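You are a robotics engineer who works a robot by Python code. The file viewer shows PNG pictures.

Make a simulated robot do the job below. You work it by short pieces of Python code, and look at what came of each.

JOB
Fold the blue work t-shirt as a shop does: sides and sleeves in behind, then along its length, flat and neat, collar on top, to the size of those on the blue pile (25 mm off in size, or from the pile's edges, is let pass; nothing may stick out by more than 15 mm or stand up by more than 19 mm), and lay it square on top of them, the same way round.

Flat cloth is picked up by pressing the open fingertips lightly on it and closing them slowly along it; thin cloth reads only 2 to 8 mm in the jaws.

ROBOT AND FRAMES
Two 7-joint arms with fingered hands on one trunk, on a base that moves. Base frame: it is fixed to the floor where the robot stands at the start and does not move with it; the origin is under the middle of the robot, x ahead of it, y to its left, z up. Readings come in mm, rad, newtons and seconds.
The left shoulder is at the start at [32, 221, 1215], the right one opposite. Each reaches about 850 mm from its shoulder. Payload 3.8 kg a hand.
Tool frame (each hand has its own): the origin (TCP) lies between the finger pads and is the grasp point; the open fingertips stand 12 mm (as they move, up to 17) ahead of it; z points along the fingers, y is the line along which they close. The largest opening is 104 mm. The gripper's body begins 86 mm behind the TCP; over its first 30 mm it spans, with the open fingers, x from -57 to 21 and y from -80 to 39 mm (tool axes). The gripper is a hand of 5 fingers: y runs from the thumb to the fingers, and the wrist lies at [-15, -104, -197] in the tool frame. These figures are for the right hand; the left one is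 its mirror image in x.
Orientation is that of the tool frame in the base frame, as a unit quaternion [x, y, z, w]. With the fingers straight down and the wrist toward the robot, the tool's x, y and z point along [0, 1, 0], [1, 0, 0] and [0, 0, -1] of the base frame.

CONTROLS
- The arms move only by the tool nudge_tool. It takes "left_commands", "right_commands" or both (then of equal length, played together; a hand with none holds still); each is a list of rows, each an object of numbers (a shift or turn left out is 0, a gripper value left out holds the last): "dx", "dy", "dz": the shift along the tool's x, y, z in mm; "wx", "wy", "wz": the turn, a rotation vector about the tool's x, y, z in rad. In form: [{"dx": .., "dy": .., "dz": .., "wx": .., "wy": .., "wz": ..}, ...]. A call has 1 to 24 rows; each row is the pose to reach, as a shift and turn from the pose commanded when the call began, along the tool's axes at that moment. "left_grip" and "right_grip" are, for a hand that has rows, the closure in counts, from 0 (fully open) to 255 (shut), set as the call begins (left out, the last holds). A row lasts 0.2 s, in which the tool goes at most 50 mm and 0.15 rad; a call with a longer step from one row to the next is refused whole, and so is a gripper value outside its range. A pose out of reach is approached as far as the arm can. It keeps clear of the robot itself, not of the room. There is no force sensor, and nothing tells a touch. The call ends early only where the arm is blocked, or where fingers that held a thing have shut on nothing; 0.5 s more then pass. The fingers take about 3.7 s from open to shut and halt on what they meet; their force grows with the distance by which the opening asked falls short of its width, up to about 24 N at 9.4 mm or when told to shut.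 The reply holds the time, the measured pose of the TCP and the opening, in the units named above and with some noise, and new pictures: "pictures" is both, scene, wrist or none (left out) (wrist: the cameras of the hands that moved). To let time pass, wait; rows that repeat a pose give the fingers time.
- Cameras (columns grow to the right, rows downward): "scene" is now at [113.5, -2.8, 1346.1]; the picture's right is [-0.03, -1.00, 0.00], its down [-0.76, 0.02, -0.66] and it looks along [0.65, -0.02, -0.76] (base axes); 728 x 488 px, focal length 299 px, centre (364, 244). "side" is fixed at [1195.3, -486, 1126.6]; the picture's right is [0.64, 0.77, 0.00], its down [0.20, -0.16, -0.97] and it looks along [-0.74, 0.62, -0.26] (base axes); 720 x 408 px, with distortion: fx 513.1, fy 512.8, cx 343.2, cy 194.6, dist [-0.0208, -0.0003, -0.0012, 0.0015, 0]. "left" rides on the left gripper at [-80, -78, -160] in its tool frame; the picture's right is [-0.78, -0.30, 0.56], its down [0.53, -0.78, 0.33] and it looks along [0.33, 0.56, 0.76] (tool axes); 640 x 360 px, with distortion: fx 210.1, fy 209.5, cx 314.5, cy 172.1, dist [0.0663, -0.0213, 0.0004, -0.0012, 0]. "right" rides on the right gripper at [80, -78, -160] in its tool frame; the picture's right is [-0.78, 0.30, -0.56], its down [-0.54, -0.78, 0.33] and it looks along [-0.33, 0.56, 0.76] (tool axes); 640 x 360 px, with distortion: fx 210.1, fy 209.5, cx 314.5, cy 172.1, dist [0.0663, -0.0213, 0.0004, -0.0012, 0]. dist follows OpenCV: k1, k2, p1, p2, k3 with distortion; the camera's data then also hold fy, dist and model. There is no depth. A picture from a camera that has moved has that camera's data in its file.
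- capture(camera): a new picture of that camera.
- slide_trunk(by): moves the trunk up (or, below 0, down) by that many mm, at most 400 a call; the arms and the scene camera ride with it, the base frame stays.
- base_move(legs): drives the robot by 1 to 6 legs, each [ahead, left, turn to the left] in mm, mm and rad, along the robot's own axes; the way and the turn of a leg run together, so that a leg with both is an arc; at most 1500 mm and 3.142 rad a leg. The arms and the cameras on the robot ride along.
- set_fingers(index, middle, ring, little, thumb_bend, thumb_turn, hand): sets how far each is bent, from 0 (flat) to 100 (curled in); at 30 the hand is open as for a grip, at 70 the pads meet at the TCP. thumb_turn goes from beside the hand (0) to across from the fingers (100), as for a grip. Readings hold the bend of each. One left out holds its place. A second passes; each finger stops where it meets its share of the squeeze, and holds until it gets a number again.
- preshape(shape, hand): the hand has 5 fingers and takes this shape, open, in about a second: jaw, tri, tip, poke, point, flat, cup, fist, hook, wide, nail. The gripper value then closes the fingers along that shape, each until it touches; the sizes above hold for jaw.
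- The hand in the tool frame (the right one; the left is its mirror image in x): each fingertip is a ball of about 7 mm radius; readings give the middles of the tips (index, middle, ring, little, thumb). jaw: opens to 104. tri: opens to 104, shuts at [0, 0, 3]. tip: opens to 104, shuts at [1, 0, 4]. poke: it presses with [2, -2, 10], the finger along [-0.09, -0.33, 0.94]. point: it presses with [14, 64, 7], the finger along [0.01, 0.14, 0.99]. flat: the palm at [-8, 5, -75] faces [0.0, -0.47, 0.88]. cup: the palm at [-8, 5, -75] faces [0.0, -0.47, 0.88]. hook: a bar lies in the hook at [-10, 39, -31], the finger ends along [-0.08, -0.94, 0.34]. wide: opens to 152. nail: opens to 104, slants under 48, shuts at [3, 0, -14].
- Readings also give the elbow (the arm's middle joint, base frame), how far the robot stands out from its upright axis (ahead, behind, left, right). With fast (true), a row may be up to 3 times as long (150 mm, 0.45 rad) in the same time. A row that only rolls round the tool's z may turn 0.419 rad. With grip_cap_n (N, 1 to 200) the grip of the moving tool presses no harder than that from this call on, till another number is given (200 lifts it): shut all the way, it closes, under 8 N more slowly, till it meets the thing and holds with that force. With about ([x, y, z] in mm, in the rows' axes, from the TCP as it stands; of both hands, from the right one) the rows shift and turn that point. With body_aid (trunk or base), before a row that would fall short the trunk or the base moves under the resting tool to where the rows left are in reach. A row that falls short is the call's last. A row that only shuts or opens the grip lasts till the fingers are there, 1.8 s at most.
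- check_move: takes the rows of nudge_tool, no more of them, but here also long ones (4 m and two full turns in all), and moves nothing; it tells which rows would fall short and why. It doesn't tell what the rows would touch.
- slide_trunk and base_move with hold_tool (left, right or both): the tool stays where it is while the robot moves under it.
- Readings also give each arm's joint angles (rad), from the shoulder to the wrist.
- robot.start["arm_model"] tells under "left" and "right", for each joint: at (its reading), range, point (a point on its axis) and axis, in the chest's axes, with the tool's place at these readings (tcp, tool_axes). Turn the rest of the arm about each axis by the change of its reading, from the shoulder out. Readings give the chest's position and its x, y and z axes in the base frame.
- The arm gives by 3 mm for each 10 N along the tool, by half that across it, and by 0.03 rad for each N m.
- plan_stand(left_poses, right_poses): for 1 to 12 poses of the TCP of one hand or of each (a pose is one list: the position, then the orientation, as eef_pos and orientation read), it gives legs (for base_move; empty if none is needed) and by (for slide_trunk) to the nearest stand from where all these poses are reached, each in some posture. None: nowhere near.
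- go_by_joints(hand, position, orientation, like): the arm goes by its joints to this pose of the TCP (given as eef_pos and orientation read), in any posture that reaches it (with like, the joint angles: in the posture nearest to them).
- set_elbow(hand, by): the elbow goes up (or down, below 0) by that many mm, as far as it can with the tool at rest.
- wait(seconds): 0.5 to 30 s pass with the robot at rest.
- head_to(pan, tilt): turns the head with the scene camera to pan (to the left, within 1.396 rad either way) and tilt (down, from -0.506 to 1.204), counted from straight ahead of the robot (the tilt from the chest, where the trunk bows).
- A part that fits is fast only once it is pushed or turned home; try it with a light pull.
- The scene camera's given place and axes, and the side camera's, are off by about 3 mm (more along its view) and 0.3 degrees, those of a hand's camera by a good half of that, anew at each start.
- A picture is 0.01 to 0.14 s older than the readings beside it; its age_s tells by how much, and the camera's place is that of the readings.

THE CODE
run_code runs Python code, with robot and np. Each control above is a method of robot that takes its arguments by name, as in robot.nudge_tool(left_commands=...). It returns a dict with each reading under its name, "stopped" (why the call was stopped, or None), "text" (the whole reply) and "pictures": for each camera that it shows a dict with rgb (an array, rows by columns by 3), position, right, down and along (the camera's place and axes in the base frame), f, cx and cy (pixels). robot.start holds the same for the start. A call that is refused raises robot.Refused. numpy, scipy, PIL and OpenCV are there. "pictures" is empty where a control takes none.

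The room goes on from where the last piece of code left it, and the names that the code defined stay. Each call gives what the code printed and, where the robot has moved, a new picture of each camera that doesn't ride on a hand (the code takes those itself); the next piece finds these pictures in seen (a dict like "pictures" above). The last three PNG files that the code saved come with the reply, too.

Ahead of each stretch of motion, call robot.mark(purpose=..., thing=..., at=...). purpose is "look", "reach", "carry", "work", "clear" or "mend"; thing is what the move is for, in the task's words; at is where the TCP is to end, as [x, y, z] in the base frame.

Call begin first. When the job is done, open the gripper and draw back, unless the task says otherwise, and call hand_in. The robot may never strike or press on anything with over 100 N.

Request:
begin()

```text
The code runs in /workdir/runs/start0.
clock: 0.0
left_eef_pos: [454.3, 87.1, 1032.3]
left_orientation: [0.705, 0.709, 0.002, 0.001]
left_finger_gap: 103.7
left_shape: jaw
left_bend: [30.0, 30.0, 30.0, 30.0, 30.0, 97.0]
left_fingertips: [[-6.1, 58.3, 3.3], [11.1, 59.2, 4.3], [28.4, 60.3, 0.0], [43.3, 57.6, -18.7], [-0.2, -59.3, 2.0]]
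left_joint angles: [1.201, 0.737, -1.077, 2.187, 0.763, -1.703, 1.192]
left_elbow: [249.1, 398.2, 1127.0]
right_eef_pos: [407.9, -276.0, 1106.3]
right_orientation: [0.708, 0.706, 0.0, 0.004]
right_finger_gap: 103.7
right_shape: jaw
right_bend: [30.0, 30.0, 30.0, 30.0, 30.0, 97.0]
right_fingertips: [[5.8, 58.1, 3.8], [-10.8, 57.8, 4.2], [-28.3, 58.5, -0.2], [-42.4, 57.2, -19.1], [0.7, -59.4, 2.1]]
right_joint angles: [0.654, 1.401, -0.22, 2.36, -1.902, 1.494, -2.328]
right_elbow: [86.1, -507.8, 1183.8]
trunk travel left (down, up): [-289.0, 167.0]
robot x, y, heading: [-1.2, -4.1, 0.004]
stands out: [530.0, 320.0, 470.0, 580.0]
chest position: [-8.0, -0.1, 1217.5]
chest axes: [[0.9972, 0.0, -0.0753], [0.0, 1.0, 0.0], [0.0753, 0.0, 0.9972]]
head pan, tilt: [-0.033, 0.78]
at 0 s; pictures: scene, side
```

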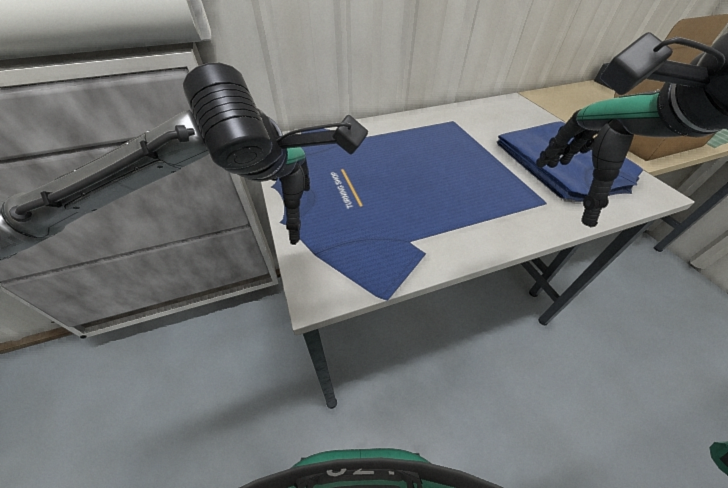

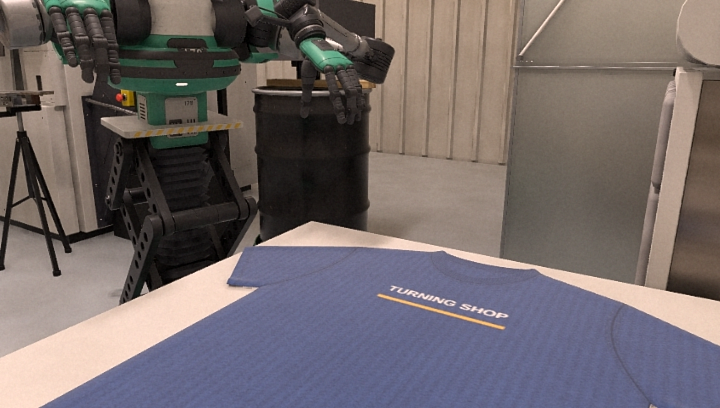

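```python
from PIL import Image
import cv2, json
S=robot.start
print(S.keys())
for k,v in S['pictures'].items():
    print(k,{a:b for a,b in v.items() if a!='rgb'})
P={}
for c in ['scene','side','left','right']:
    r=robot.capture(camera=c)
    P[c]=r['pictures'][c]
    print(c,{a:b for a,b in P[c].items() if a!='rgb'})
def save(p,name,s=2,box=None):
    im=Image.fromarray(p['rgb'] if isinstance(p,dict) else p)
    if box: im=im.crop(box)
    im=im.resize((int(im.width*s),int(im.height*s)),Image.LANCZOS)
    im.save(name)
save(P['scene'],'scene.png',3,(240,60,728,360))
save(P['left'],'left.png',2)
save(P['right'],'right.png',2)
print(S['arm_model'])
```

```text
dict_keys(['stopped', 'text', 'clock', 'left_eef_pos', 'left_orientation', 'left_finger_gap', 'left_shape', 'left_bend', 'left_fingertips', 'left_joint angles', 'left_elbow', 'right_eef_pos', 'right_orientation', 'right_finger_gap', 'right_shape', 'right_bend', 'right_fingertips', 'right_joint angles', 'right_elbow', 'trunk travel left (down, up)', 'robot x, y, heading', 'stands out', 'chest position', 'chest axes', 'head pan, tilt', 'pictures', 'arm_model'])
scene {'position': array([ 113.5,   -2.8, 1346.1]), 'right': array([-0.0336, -0.9994,  0.0025]), 'down': array([-0.7551,  0.0237, -0.6552]), 'along': array([ 0.6548, -0.0239, -0.7554]), 'f': 298.7, 'cx': 364.0, 'cy': 244.0, 'age_s': 0.05}
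right {'position': array([ 330.8, -194.6, 1265. ]), 'right': array([ 0.2904, -0.7731,  0.5639]), 'down': array([-0.7764, -0.5348, -0.3335]), 'along': array([ 0.5593, -0.341 , -0.7555]), 'f': 210.1, 'cx': 314.5, 'cy': 172.1, 'fy': 209.5, 'dist': array([ 0.0663, -0.0213,  0.0004, -0.0012,  0.    ]), 'model': 'radial', 'age_s': 0.036}
left {'position': array([ 377.5,    7.4, 1192. ]), 'right': array([-0.2891, -0.7772, -0.5589]), 'down': array([-0.7768,  0.5316, -0.3374]), 'along': array([ 0.5593,  0.3367, -0.7575]), 'f': 210.1, 'cx': 314.5, 'cy': 172.1, 'fy': 209.5, 'dist': array([ 0.0663, -0.0213,  0.0004, -0.0012,  0.    ]), 'model': 'radial', 'age_s': 0.038}
side {'position': array([1195.3, -486. , 1126.6]), 'right': array([0.6415, 0.7671, 0.    ]), 'down': array([ 0.1961, -0.164 , -0.9668]), 'along': array([-0.7416,  0.6202, -0.2556]), 'f': 513.1, 'cx': 343.2, 'cy': 194.6, 'fy': 512.8, 'dist': array([-0.0208, -0.0003, -0.0012,  0.0015,  0.    ]), 'model': 'radial', 'age_s': 0.027}
scene {'position': array([ 113.5,   -2.8, 1346.1]), 'right': array([-0.0336, -0.9994,  0.0025]), 'down': array([-0.7551,  0.0237, -0.6552]), 'along': array([ 0.6548, -0.0239, -0.7554]), 'f': 298.7, 'cx': 364.0, 'cy': 244.0, 'age_s': 0.05}
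side {'position': array([1195.3, -486. , 1126.6]), 'right': array([0.6415, 0.7671, 0.    ]), 'down': array([ 0.1961, -0.164 , -0.9668]), 'along': array([-0.7416,  0.6202, -0.2556]), 'f': 513.1, 'cx': 343.2, 'cy': 194.6, 'fy': 512.8, 'dist': array([-0.0208, -0.0003, -0.0012,  0.0015,  0.    ]), 'model': 'radial', 'age_s': 0.027}
left {'position': array([ 377.5,    7.4, 1192. ]), 'right': array([-0.2891, -0.7772, -0.5589]), 'down': array([-0.7768,  0.5316, -0.3374]), 'along': array([ 0.5593,  0.3367, -0.7575]), 'f': 210.1, 'cx': 314.5, 'cy': 172.1, 'fy': 209.5, 'dist': array([ 0.0663, -0.0213,  0.0004, -0.0012,  0.    ]), 'model': 'radial', 'age_s': 0.038}
right {'position': array([ 330.8, -194.6, 1265. ]), 'right': array([ 0.2904, -0.7731,  0.5639]), 'down': array([-0.7764, -0.5348, -0.3335]), 'along': array([ 0.5593, -0.341 , -0.7555]), 'f': 210.1, 'cx': 314.5, 'cy': 172.1, 'fy': 209.5, 'dist': array([ 0.0663, -0.0213,  0.0004, -0.0012,  0.    ]), 'model': 'radial', 'age_s': 0.036}
{'left': {'at': [1.20131, 0.73705, -1.07634, 2.18655, 0.76219, -1.70292, 1.19241], 'range': [[-1.15192, 2.96706], [-0.40143, 2.56563], [-2.56563, 2.56563], [0.03491, 2.51327], [-2.86234, 2.86234], [-2.00713, 2.00713], [-3.00197, 3.00197]], 'point': [[39.8, 152.1, 0.2], [39.8, 221.2, 0.2], [100.3, 280.0, -23.2], [262.8, 398.1, -71.0], [311.9, 306.6, -37.8], [354.6, 101.4, 38.4], [391.1, 101.6, -2.7]], 'axis': [[0.0, -1.0, 0.0], [0.3609, 0.0, 0.9326], [-0.6906, -0.6721, 0.2673], [-0.0203, -0.3514, -0.936], [-0.1912, 0.9203, -0.3414], [-0.6922, -0.373, -0.6178], [-0.6646, -0.0041, 0.7472]], 'slides': [False, False, False, False, False, False, False], 'tcp': [474.8, 87.2, -149.7], 'tool_axes': [[-0.0057, 1.0, 0.0004], [0.9967, 0.0056, 0.0812], [0.0812, 0.0009, -0.9967]]}, 'right': {'at': [0.65467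, 1.4015, -0.21974, 2.36021, -1.90171, 1.494, -2.32792], 'range': [[-1.15192, 2.96706], [-0.40143, 2.56563], [-2.56563, 2.56563], [0.03491, 2.51327], [-2.86234, 2.86234], [-2.00713, 2.00713], [-3.00197, 3.00197]], 'point': [[39.8, -152.0, 0.3], [39.8, -221.0, 0.3], [48.7, -307.4, -11.4], [96.5, -507.8, -26.2], [176.9, -451.4, 21.2], [302.7, -289.5, 108.9], [339.3, -289.9, 67.8]], 'axis': [[0.0, -1.0, 0.0], [-0.7932, 0.0, -0.609], [0.1026, -0.9857, -0.1336], [-0.413, -0.1644, 0.8958], [0.5644, 0.7257, 0.3934], [-0.5417, 0.6852, -0.4868], [0.6643, -0.0058, -0.7474]], 'slides': [False, False, False, False, False, False, False], 'tcp': [422.8, -275.9, -79.3], 'tool_axes': [[0.0021, 1.0, -0.0058], [0.9967, -0.0017, 0.0807], [0.0807, -0.006, -0.9967]]}}
at 0 s; pictures: scene.png, left.png, right.png
```

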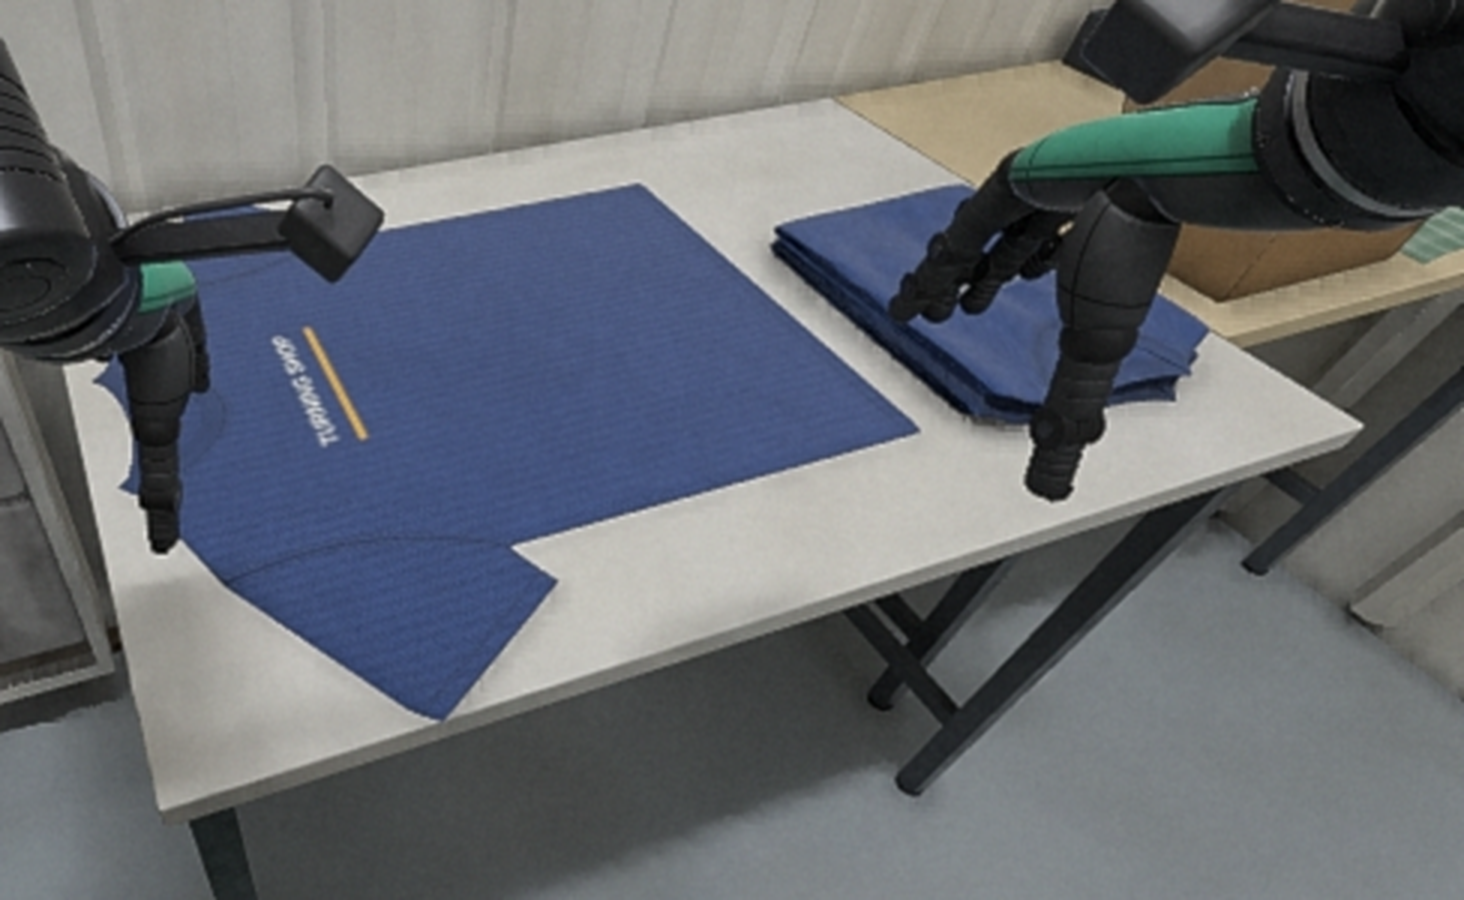

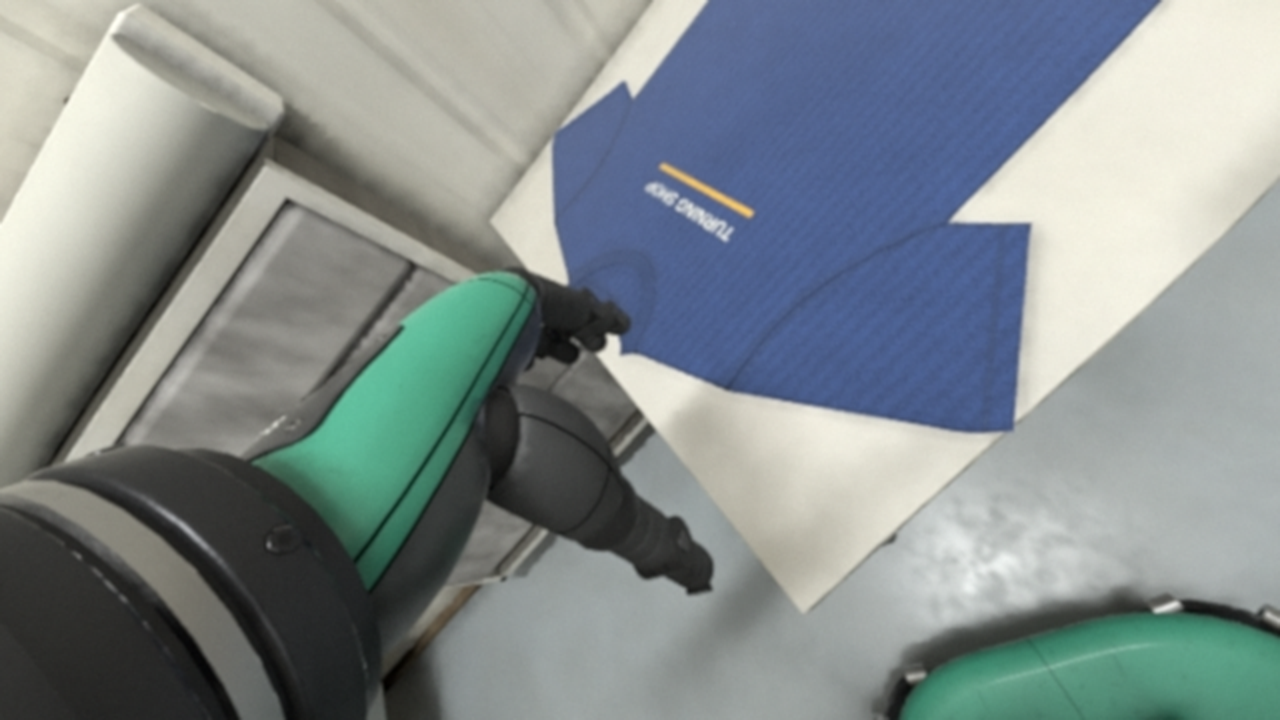

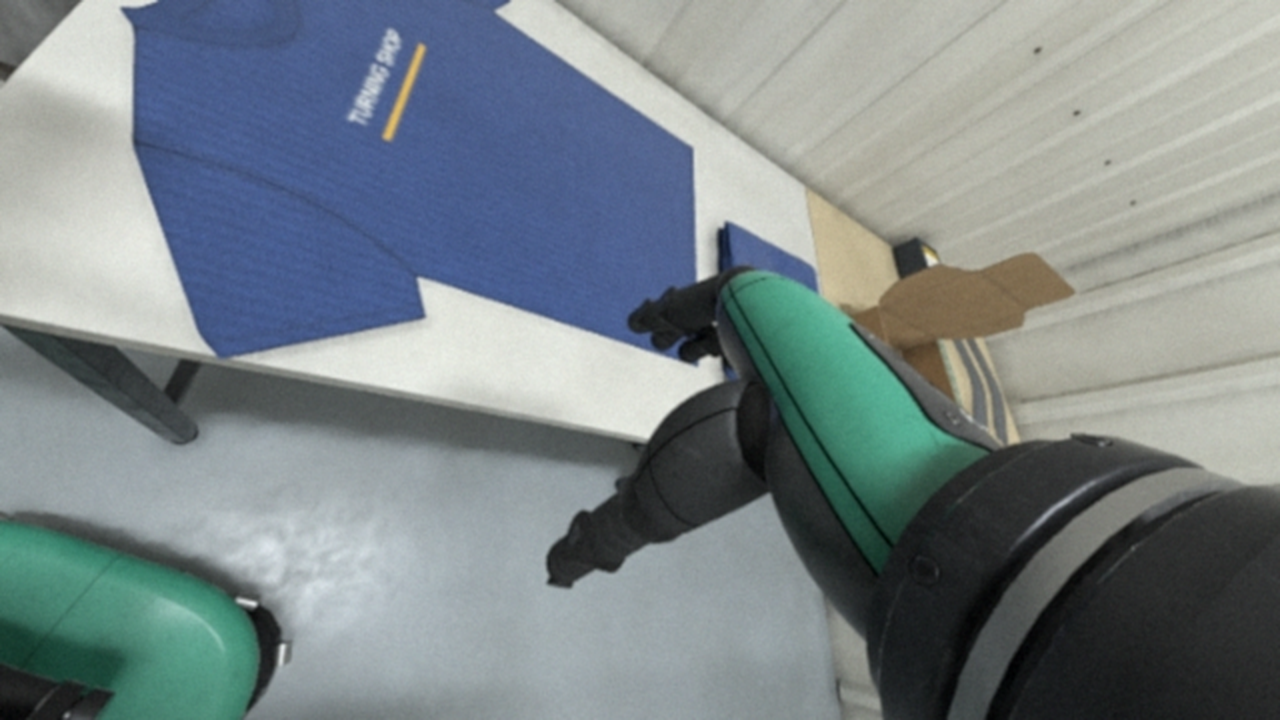

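```python
def ray(p,u,v):
    fy=p.get('fy',p['f'])
    if 'dist' in p:
        K=np.array([[p['f'],0,p['cx']],[0,fy,p['cy']],[0,0,1.]])
        x,y=cv2.undistortPointsIter(np.array([[[u,v]]],float),K,np.array(p['dist'],float),None,None,(3,100,1e-9))[0,0]
    else:
        x,y=(u-p['cx'])/p['f'],(v-p['cy'])/fy
    d=x*np.array(p['right'])+y*np.array(p['down'])+np.array(p['along'])
    return np.array(p['position'],float),d/np.linalg.norm(d)
def onz(p,u,v,z):
    o,d=ray(p,u,v); return o+d*(z-o[2])/d[2]
def proj(p,X):
    X=np.atleast_2d(np.array(X,float))-p['position']
    c=np.stack([X@p['right'],X@p['down'],X@p['along']],1)
    x,y=c[:,0]/c[:,2],c[:,1]/c[:,2]
    if 'dist' in p:
        k1,k2,p1,p2,k3=p['dist']; r2=x*x+y*y
        r2c=np.minimum(r2,3.4)
        f=1+k1*r2c+k2*r2c**2+k3*r2c**3
        x,y=x*f+2*p1*x*y+p2*(r2+2*x*x), y*f+p1*(r2+2*y*y)+2*p2*x*y
    uv=np.stack([p['f']*x+p['cx'],p.get('fy',p['f'])*y+p['cy']],1)
    uv[c[:,2]<=1]=-1e4
    return uv
def tri(obs):
    A=np.zeros((3,3));b=np.zeros(3)
    for p,u,v in obs:
        o,d=ray(p,u,v);M=np.eye(3)-np.outer(d,d);A+=M;b+=M@o
    X=np.linalg.solve(A,b)
    return X,[np.round(proj(p,X)[0]-[u,v],1) for p,u,v in obs]
sc=lambda x,y:(P['scene'],240+x/3-0.33,60+y/3-0.33)
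L=lambda x,y:(P['left'],x/2-.25,y/2-.25)
R=lambda x,y:(P['right'],x/2-.25,y/2-.25)
sd=lambda x,y:(P['side'],x,y)
pts={'bar near':[sc(365,438),L(753,215),R(386,140),sd(378,294.5)],
'bar far':[sc(307,328),L(661,166),R(422,45),sd(505,328)],
'armpit near':[sc(512,547),L(950,222),R(419,277),sd(260,287)],
'sleeve low near':[sc(558,580),L(1031,224),R(425,317),sd(227,284)],
'sleeve top near':[sc(443,721),L(1013,430),R(220,357),sd(245,248)],
'table corner':[sc(161,809),L(805,611),sd(312,221)],
'hem near':[sc(920,430),R(697,365)],
'hem far':[sc(640,183),R(693,148)],
'neck near':[sc(120,487),L(621,354),R(122,9),sd(443,250)],
'shoulder near':[sc(225,583),L(729,389),R(134,143)],
'pile far left':[sc(776,229),R(726,222)],
}
for k,o in pts.items():
    X,e=tri(o);print(k,X.round(1),e)
save(P['side'],'side.png',2)
```

```text
bar near [716.6 -18.7 804.5] [array([0.5, 0.9]), array([ 0.3, -0.5]), array([-0.3, -0.5]), array([ 1.4, -0.7])]
bar far [886.6  36.8 804.8] [array([0.1, 0.5]), array([ 1. , -0.4]), array([-0.5, -0.7]), array([ 1.7, -0.9])]
armpit near [ 585.  -134.3  802.5] [array([0.9, 0.8]), array([-0.7, -1.1]), array([-0.8, -0.2]), array([ 0.5, -0.1])]
sleeve low near [ 547.  -165.6  804.1] [array([1.2, 1.2]), array([-1. , -0.8]), array([0.2, 0.1]), array([ 2. , -0.8])]
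sleeve top near [425.4 -65.3 802.6] [array([1.2, 1.7]), array([-1.1, -2. ]), array([0.5, 1. ]), array([ 2.4, -1.2])]
table corner [368.1 122.1 800.5] [array([0.8, 1.9]), array([-1.2, -2.2]), array([ 0.6, -1. ])]
hem near [ 721.1 -529.6  798.5] [array([0.6, 0.2]), array([-0.2, -0.4])]
hem far [1232.1 -390.3  780.4] [array([-0. , -0.1]), array([-0. ,  0.1])]
neck near [660.5 192.  803.8] [array([0.4, 1.2]), array([ 0.9, -0.9]), array([-1.7, -1.6]), array([ 1.1, -0.7])]
shoulder near [551.3  94.4 805.1] [array([0.6, 1.3]), array([-0.3, -1.2]), array([-1.6, -1.3])]
pile far left [1081.  -513.6  797.7] [array([-0., -0.]), array([0., 0.])]
at 0 s; pictures: side.png
```

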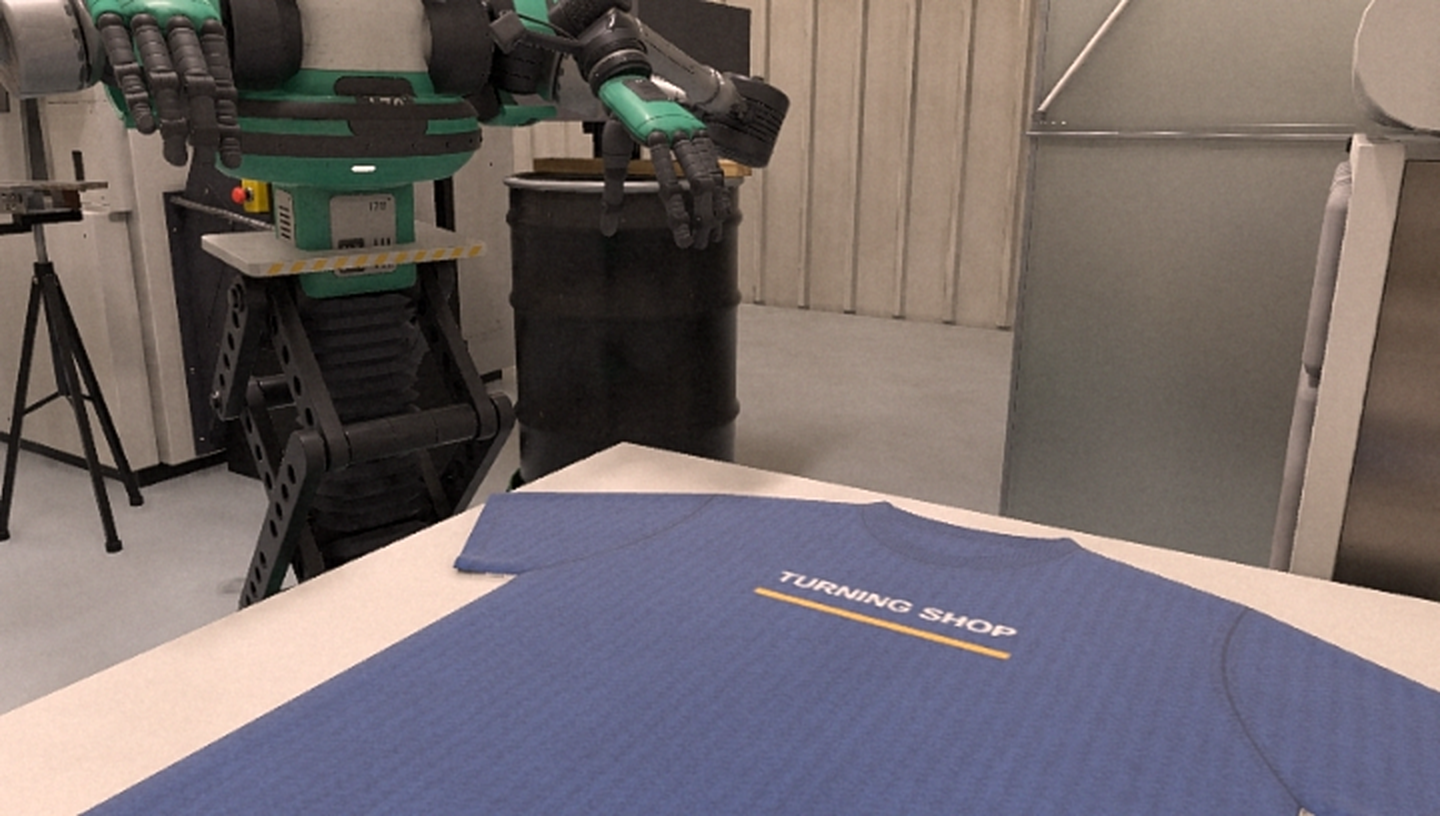

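```python
for n,pp in {'tc0':sc(161,809),'tc1':sc(1362,425),'tc2':sc(832,98),'tc3':L(491,221)}.items():
    print(n,onz(*pp,800).round(0))
c0=onz(*sc(161,809),800);c1=onz(*sc(1362,425),800)
print(np.degrees(np.arctan2(*(c1-c0)[[1,0]])),np.linalg.norm(c1-c0))
from PIL import ImageDraw
TH=np.radians(18.0); T0=np.array([368.,122.,0])
def setT(th,t0):
    global TH,T0,EA,EB
    TH=th;T0=np.array(t0,float)
    EA=np.array([np.cos(TH),np.sin(TH),0]);EB=np.array([-np.sin(TH),np.cos(TH),0])
setT(TH,T0)
# table frame: a = depth from the front edge, b = to the left (negative along the table)
def W(a,b,z): return T0+EA*a+EB*b+np.array([0,0,z])
def Tb(X):
    X=np.array(X,float);d=X-T0;return np.array([d@EA,d@EB,X[2]])
def ortho(p,z=803,a=(-50,950),b=(50,-1250),s=1.0,grid=100,name=None):
    na=int((a[1]-a[0])*s);nb=int((b[0]-b[1])*s)
    aa=a[1]-(np.arange(na)+.5)/s;bb=b[0]-(np.arange(nb)+.5)/s
    A,B=np.meshgrid(aa,bb,indexing='ij')
    X=T0+A[...,None]*EA+B[...,None]*EB+np.array([0,0,z])
    uv=proj(p,X.reshape(-1,3)).reshape(na,nb,2).astype(np.float32)
    im=cv2.remap(p['rgb'],uv[...,0],uv[...,1],cv2.INTER_CUBIC)
    im=Image.fromarray(im)
    if grid:
        d=ImageDraw.Draw(im,'RGBA')
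        for g in range(int(np.ceil(a[0]/grid))*grid,int(a[1])+1,grid):
            y=(a[1]-g)*s;d.line([(0,y),(nb,y)],fill=(255,60,60,90));d.text((2,y-11),str(g),fill=(255,255,0,255))
        for g in range(int(np.ceil(b[1]/grid))*grid,int(b[0])+1,grid):
            x=(b[0]-g)*s;d.line([(x,0),(x,na)],fill=(255,60,60,90));d.text((x+2,2),str(g),fill=(255,255,0,255))
    if name: im.save(name)
    return im
ortho(P['scene'],name='o1.png');ortho(P['left'],name='o2.png');ortho(P['right'],name='o3.png')
```

```text
tc0 [372. 124. 800.]
tc1 [ 715. -939.  800.]
tc2 [1436. -713.  800.]
tc3 [1100.  364.  800.]
-72.15533300510074 1117.3046613527752
at 0 s; pictures: o1.png, o2.png, o3.png
```

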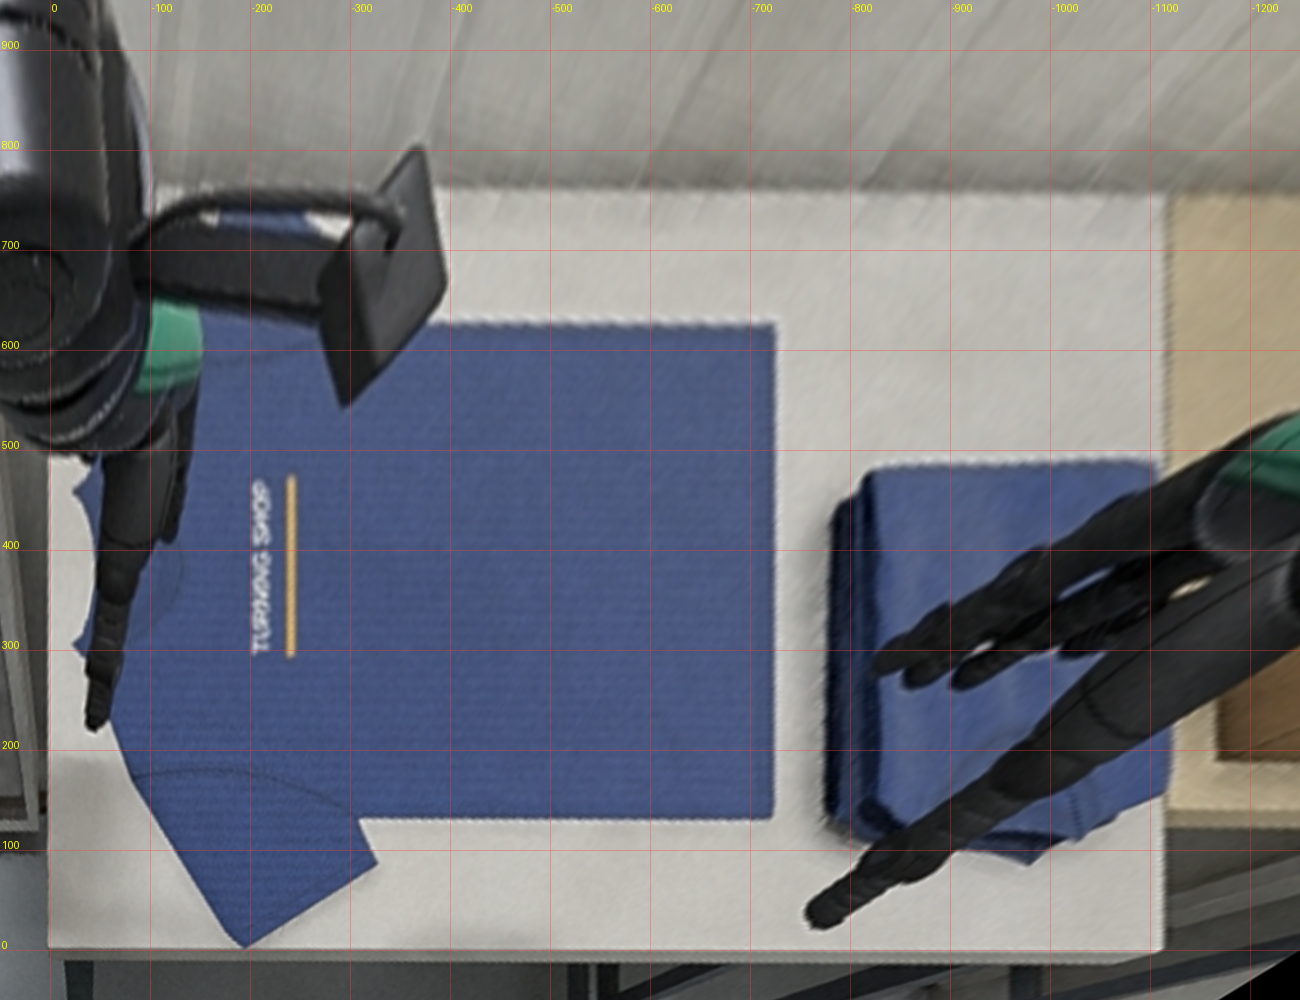

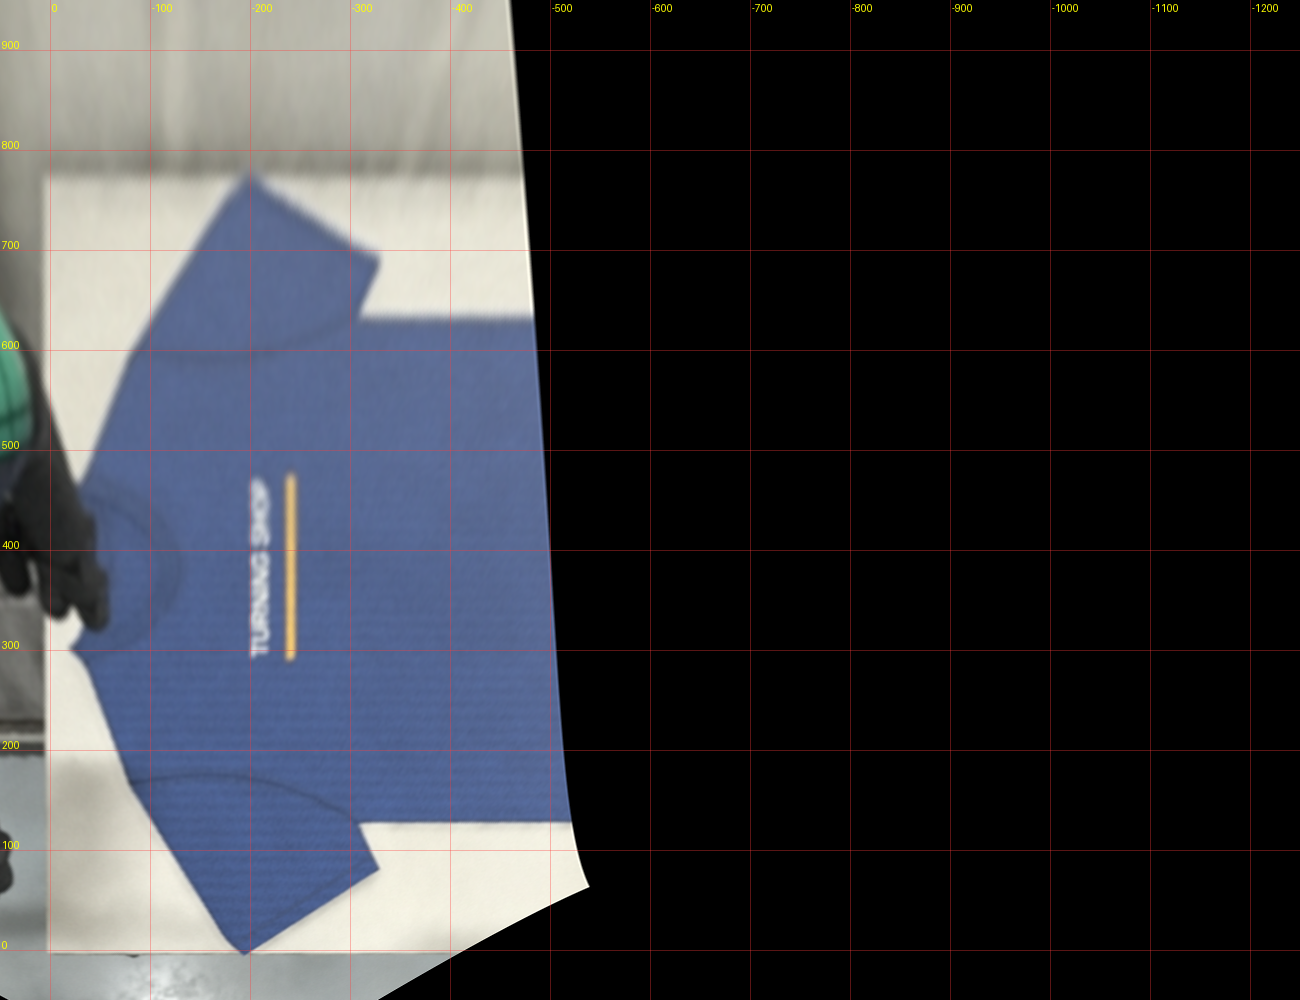

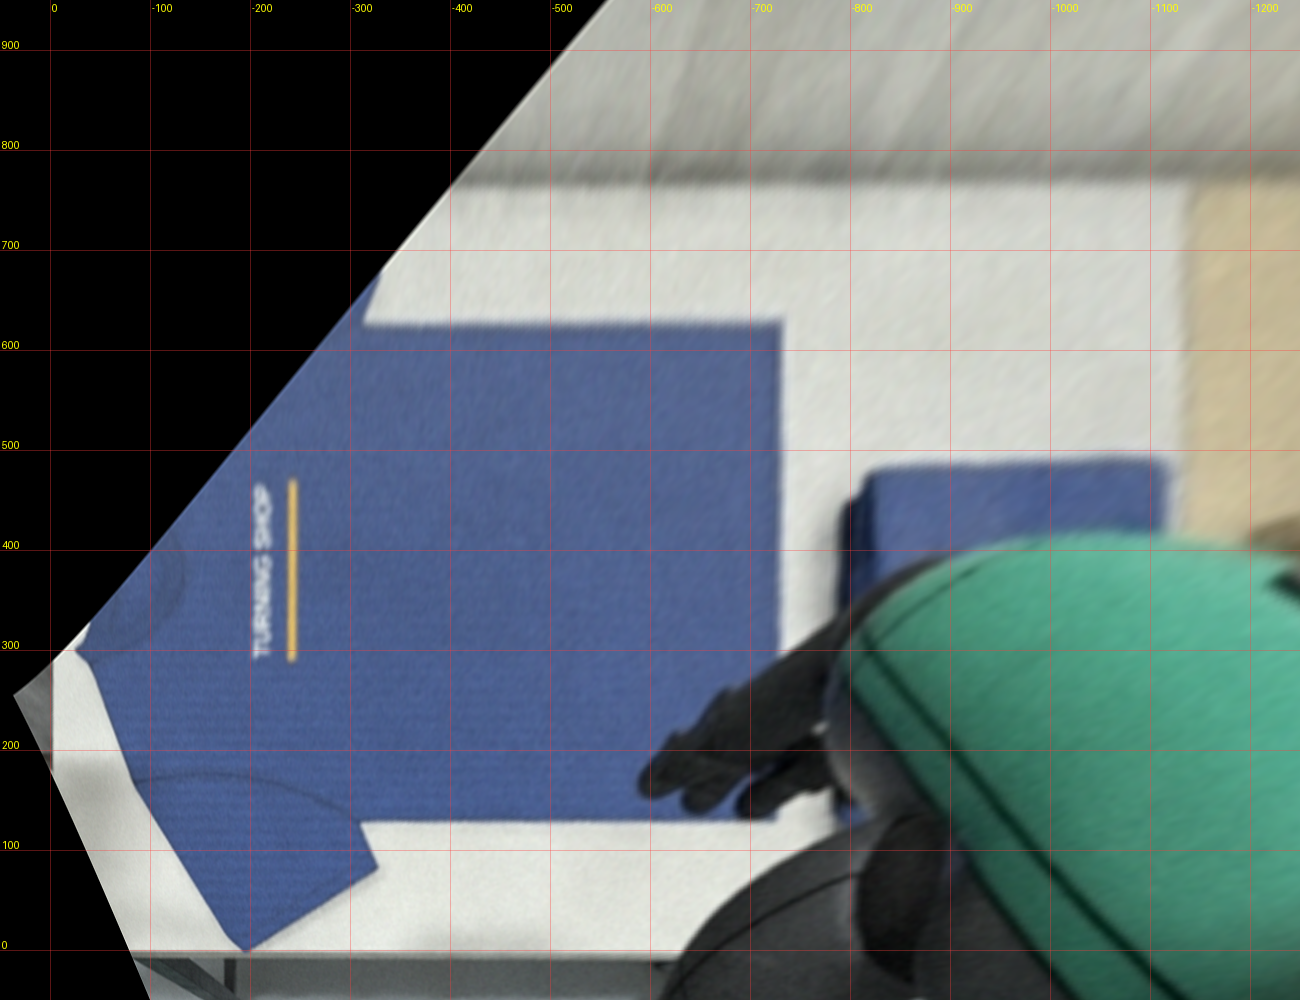

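```python
from scipy.optimize import least_squares
from scipy.spatial.transform import Rotation as Rot, Slerp
def sym(uvR,uvL):
    f=lambda q:np.r_[proj(P['side'],[q[0],-q[1]-4,q[2]])[0]-np.array(uvR)/2,proj(P['side'],[q[0],q[1]-4,q[2]])[0]-np.array(uvL)/2]
    r=least_squares(f,[150,150,900]);return r.x.round(0),r.fun.round(1)
print('platform',sym((247,268),(485,245)))
print('knee',sym((305,445),(497,410)))
for n,(u,v) in {'cab r':(278,290),'cab l':(82,338),'leg FL':(331,405),'leg FR':(544,322),'leg ?':(533,294),'other leg':(658,249)}.items():
    print(n,Tb(onz(P['scene'],u,v,0)).round(0))
print('base front',tri([(P['scene'],364,449),L(1130,612)]))
for z in (200,300,400): print(z,onz(P['scene'],364,449,z).round(0),onz(*L(1165,605),z).round(0),onz(*R(248,603),z).round(0))
print('robot in table frame',Tb([-1.2,-4.1,0]))
def Rtool(yaw=0,pitch=0,roll=0):
    # yaw relative to the table's a axis; pitch>0: fingers point forward (away from wrist side)
    R0=np.array([[0,1,0],[1,0,0],[0,0,-1.]]).T
    return Rot.from_euler('z',TH+np.radians(yaw))*Rot.from_euler('y',-np.radians(pitch))*Rot.from_euler('x',np.radians(roll))*Rot.from_matrix(R0)
def pose(a,b,z,yaw=0,pitch=0,roll=0): return list(map(float,W(a,b,z)))+list(map(float,Rtool(yaw,pitch,roll).as_quat()))
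r=robot.plan_stand(left_poses=[pose(515,-80,808),pose(100,-80,815,0,20)],right_poses=[pose(515,-705,808),pose(100,-705,815,0,20)])
print(r['text'])
```

```text
platform (array([ 57., 144., 973.]), array([-0. , -0.4,  0. ,  0.5]))
knee (array([111., 119., 780.]), array([ 0.1,  0.7, -0.2, -0.8]))
cab r [668.  93.   0.]
cab l [716. 997.   0.]
leg FL [ 47. -20.   0.]
leg FR [   46. -1095.     0.]
leg ? [  193. -1153.     0.]
other leg [  192. -2060.     0.]
base front (array([240.2882674 , -53.7260734 , 431.99569886]), [array([ 17.1, -11.5]), array([-14.7,  18.4])])
200 [243. -10. 200.] [ 224. -172.  200.] [ 222. -185.  200.]
300 [232.  -9. 300.] [ 240. -154.  300.] [ 232. -186.  300.]
400 [221.  -9. 400.] [ 255. -135.  400.] [ 242. -187.  400.]
robot in table frame [-390.09710881   -5.83915238    0.        ]
legs: None
by: None
at 0 s; pictures: scene, side
```

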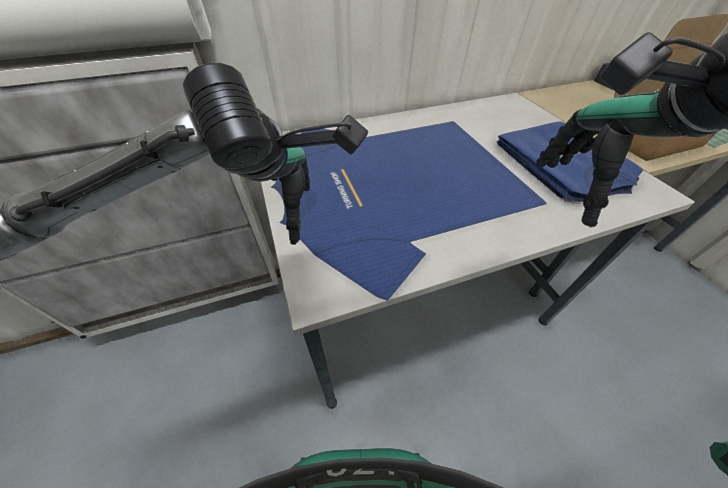

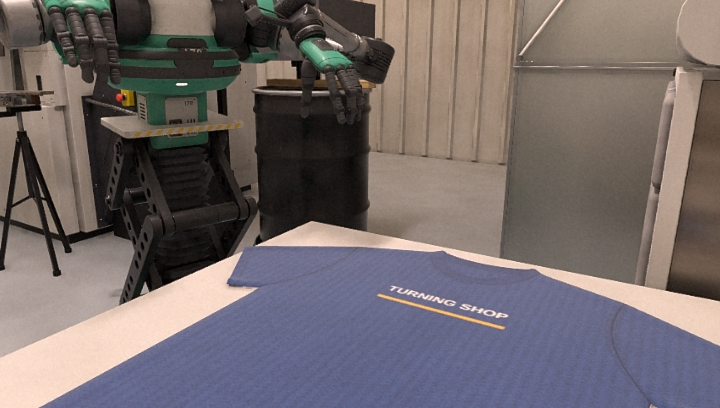

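```python
AM=S['arm_model']
def fk_chest(h,q,all_=False):
    m=AM[h];R=np.eye(3);t=np.zeros(3);pts=[]
    for i in range(7):
        ax=np.array(m['axis'][i]);ax=ax/np.linalg.norm(ax);p=np.array(m['point'][i])
        pts.append(R@p+t)
        Ri=Rot.from_rotvec(ax*(q[i]-m['at'][i])).as_matrix()
        t=R@(p-Ri@p)+t;R=R@Ri
    out=(R@np.array(m['tcp'])+t,R@np.array(m['tool_axes']).T)
    return out+(pts,) if all_ else out
def chest_at(a,b,head=0,dz=0,bow=0.0753):
    Rz=Rot.from_euler('z',TH+np.radians(head)).as_matrix()
    Rc=Rz@Rot.from_euler('y',bow).as_matrix()
    return W(a,b,1217.5+dz)+Rz@np.array([-7,0,0]),Rc
def ik(h,ps,ch,q0=None,tries=1,marg=0.05):
    pc,Rc=ch
    p=Rc.T@(np.array(ps[:3])-pc);Rt=Rc.T@Rot.from_quat(ps[3:]).as_matrix()
    lo,hi=np.array(AM[h]['range']).T;lo=lo+marg;hi=hi-marg
    best=None
    for k in range(tries):
        qq=np.array(AM[h]['at'] if q0 is None else q0) if k==0 else np.random.uniform(lo,hi)
        qq=np.clip(qq,lo+1e-3,hi-1e-3)
        def f(q):
            x,R=fk_chest(h,q)
            return np.r_[x-p,200*Rot.from_matrix(R@Rt.T).as_rotvec(),0.3*(q-qq)]
        r=least_squares(f,qq,bounds=(lo,hi),max_nfev=40)
        e=np.linalg.norm(r.fun[:6])
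        if best is None or e<best[0]: best=(e,r.x)
        if e<1: break
    return best
for h in ('left','right'):
    pts=fk_chest(h,AM[h]['at'],True)[2]
    print([round(np.linalg.norm(pts[i]-pts[j])) for i,j in ((1,3),(3,5),(1,5))])
import time;t=time.time()
for dz in (0,-100):
  for pitch in (0,15,30):
    ch=chest_at(-200,-390,0,dz)
    print(dz,pitch,[(a,round(ik('right',pose(a,-705,808,0,pitch),ch)[0])) for a in (0,50,100,200,400,450,515,560)])
print(time.time()-t)
for lp in ([pose(515,-80,808)],[pose(400,-80,808)],[pose(515,-80,808,0,20)]):
    rp=[list(W(Tb(lp[0][:3])[0],-705,808))+lp[0][3:]]
    r=robot.plan_stand(left_poses=lp,right_poses=rp);print(r['text'])
```

```text
[293, 329, 339]
[294, 329, 293]
0 0 [(0, 22), (50, 15), (100, 12), (200, 0), (400, 0), (450, 0), (515, 8), (560, 37)]
0 15 [(0, 40), (50, 41), (100, 44), (200, 0), (400, 0), (450, 0), (515, 0), (560, 13)]
0 30 [(0, 64), (50, 65), (100, 70), (200, 9), (400, 5), (450, 3), (515, 0), (560, 0)]
-100 0 [(0, 71), (50, 55), (100, 31), (200, 0), (400, 0), (450, 0), (515, 0), (560, 20)]
-100 15 [(0, 59), (50, 55), (100, 41), (200, 5), (400, 0), (450, 0), (515, 0), (560, 0)]
-100 30 [(0, 45), (50, 40), (100, 32), (200, 37), (400, 0), (450, 0), (515, 0), (560, 0)]
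1.6381876468658447
legs: [[300.0, -225.0, 0.0], [0.0, 0.0, 0.262]]
by: -200.0
legs: [[225.0, -225.0, 0.0], [0.0, 0.0, 0.262]]
by: -200.0
legs: [[300.0, -225.0, 0.0], [0.0, 0.0, 0.262]]
by: -200.0
at 0 s; pictures: scene, side
```

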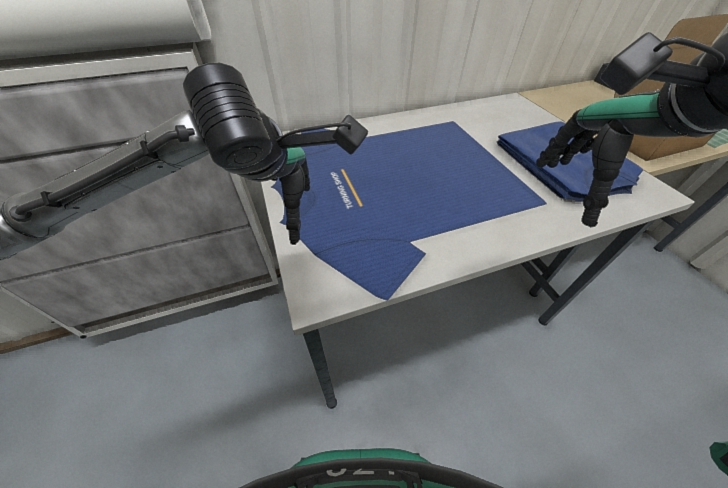

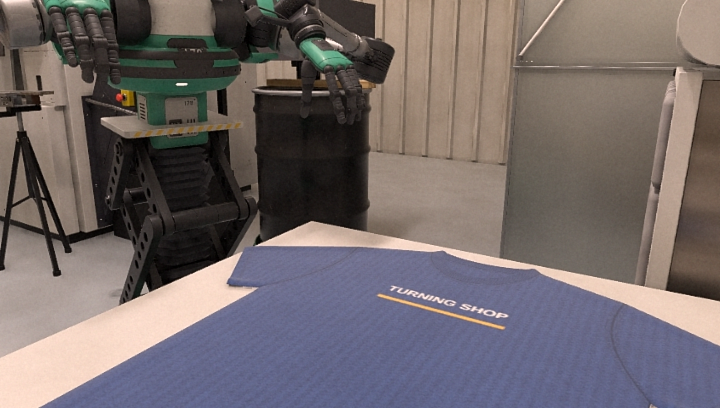

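```python
np.random.seed(0)
t=time.time()
xs=(200,250,300,350,400,450,500,550,600,650,700,750)
ch=chest_at(0,0,0,0)
print('x      ',xs)
for pitch in (-20,0,25,50):
  print('pitch',pitch)
  for z in (808,950,1100,1250,1350):
    row=[];q=None
    for x in xs[::-1]:
        e,q=ik('right',pose(x,-315,z,0,pitch),ch,q0=q,tries=4)
        row.append(round(e))
    print(z,row[::-1])
print(time.time()-t)
```

```text
x       (200, 250, 300, 350, 400, 450, 500, 550, 600, 650, 700, 750)
pitch -20
808 [7, 0, 0, 0, 0, 0, 0, 0, 0, 1, 35, 70]
950 [57, 30, 0, 0, 0, 0, 0, 0, 0, 0, 17, 50]
1100 [43, 16, 0, 0, 0, 0, 0, 0, 0, 0, 21, 54]
1250 [0, 24, 0, 0, 0, 0, 0, 0, 0, 18, 48, 79]
1350 [0, 0, 0, 0, 0, 0, 0, 0, 21, 50, 78, 107]
pitch 0
808 [17, 2, 0, 0, 0, 0, 0, 0, 0, 0, 0, 27]
950 [84, 66, 41, 12, 0, 0, 0, 0, 0, 0, 0, 2]
1100 [80, 59, 34, 8, 0, 0, 0, 1, 0, 0, 0, 3]
1250 [0, 0, 0, 0, 0, 0, 0, 0, 0, 0, 0, 29]
1350 [0, 0, 0, 0, 0, 0, 0, 0, 0, 0, 27, 55]
pitch 25
808 [0, 0, 0, 0, 0, 0, 0, 0, 0, 0, 0, 0]
950 [64, 63, 55, 36, 9, 0, 0, 0, 0, 0, 0, 0]
1100 [106, 98, 82, 60, 33, 0, 0, 0, 0, 0, 0, 0]
1250 [46, 41, 29, 13, 0, 0, 0, 0, 0, 0, 0, 0]
1350 [0, 0, 0, 0, 0, 0, 0, 0, 0, 0, 0, 0]
pitch 50
808 [0, 0, 0, 0, 0, 0, 0, 0, 0, 0, 0, 2]
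950 [10, 14, 11, 1, 0, 0, 0, 0, 0, 0, 0, 0]
1100 [88, 91, 86, 73, 52, 23, 0, 0, 0, 0, 0, 0]
1250 [87, 87, 80, 65, 45, 18, 0, 0, 0, 0, 0, 0]
1350 [33, 35, 31, 20, 3, 0, 0, 0, 0, 0, 0, 0]
17.17220664024353
at 0 s; pictures: none, as the robot has not moved
```

```python
last=S
def upd(r):
    global last
    last=r
    if r.get('stopped'): print('STOPPED:',r['stopped'])
    return r
def base_now():
    x,y,h=last['robot x, y, heading'];t=Tb([x,y,0]);return t[0],t[1],np.degrees(h-TH)
def leg_to(a,b,head):
    x,y,h=last['robot x, y, heading']
    d=W(a,b,0)[:2]-[x,y];c,s=np.cos(h),np.sin(h)
    d=np.array([c*d[0]+s*d[1],-s*d[0]+c*d[1]]);th=TH+np.radians(head)-h
    if abs(th)>1e-4:
        V=np.array([[np.sin(th),-(1-np.cos(th))],[1-np.cos(th),np.sin(th)]])/th
        d=np.linalg.solve(V,d)
    return [float(d[0]),float(d[1]),float(th)]
lg=leg_to(-198,-390,0);print(lg)
robot.mark(purpose='reach',thing='blue work t-shirt',at=list(map(float,W(515,-705,808))))
r=upd(robot.base_move(legs=[lg]))
print(r['text']);print(base_now())
def cap(c): 
    return robot.capture(camera=c)['pictures'][c]
P1={c:cap(c) for c in ('scene','right','left','side')}
ortho(P1['scene'],name='o1.png');save(P1['right'],'right.png',2)
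```

```text
[250.1301984436392, -351.2858994850186, 0.3101592653589793]
clock: 3.1
left_eef_pos: [711.0, -86.0, 1031.9]
left_orientation: [0.586, 0.811, 0.003, 0.001]
left_finger_gap: 103.7
left_shape: jaw
left_bend: [30.0, 30.0, 30.0, 30.0, 30.0, 97.0]
left_fingertips: [[-6.1, 58.3, 3.3], [11.1, 59.2, 4.3], [28.4, 60.3, 0.0], [43.3, 57.6, -18.7], [-0.2, -59.3, 2.0]]
left_joint angles: [1.201, 0.737, -1.077, 2.187, 0.763, -1.703, 1.192]
left_elbow: [419.2, 146.8, 1127.0]
right_eef_pos: [778.9, -446.0, 1105.2]
right_orientation: [0.589, 0.808, 0.0, 0.003]
right_finger_gap: 103.7
right_shape: jaw
right_bend: [30.0, 30.0, 30.0, 30.0, 30.0, 97.0]
right_fingertips: [[5.8, 58.1, 3.8], [-10.8, 57.8, 4.2], [-28.3, 58.5, -0.2], [-42.4, 57.2, -19.1], [0.7, -59.4, 2.1]]
right_joint angles: [0.654, 1.401, -0.22, 2.36, -1.902, 1.494, -2.328]
right_elbow: [543.0, -764.9, 1184.0]
trunk travel left (down, up): [-289.0, 167.0]
robot x, y, heading: [305.5, -310.8, 0.313]
stands out: [530.0, 390.0, 460.0, 580.0]
chest position: [298.2, -311.9, 1217.5]
chest axes: [[0.9486, 0.3072, -0.076], [-0.308, 0.9514, 0.0009], [0.0725, 0.0225, 0.9971]]
head pan, tilt: [-0.033, 0.782]
(np.float64(-193.18358743392434), np.float64(-392.30369810410826), np.float64(-0.06642101240523283))
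at 3 s; pictures: scene, side, o1.png, right.png
```

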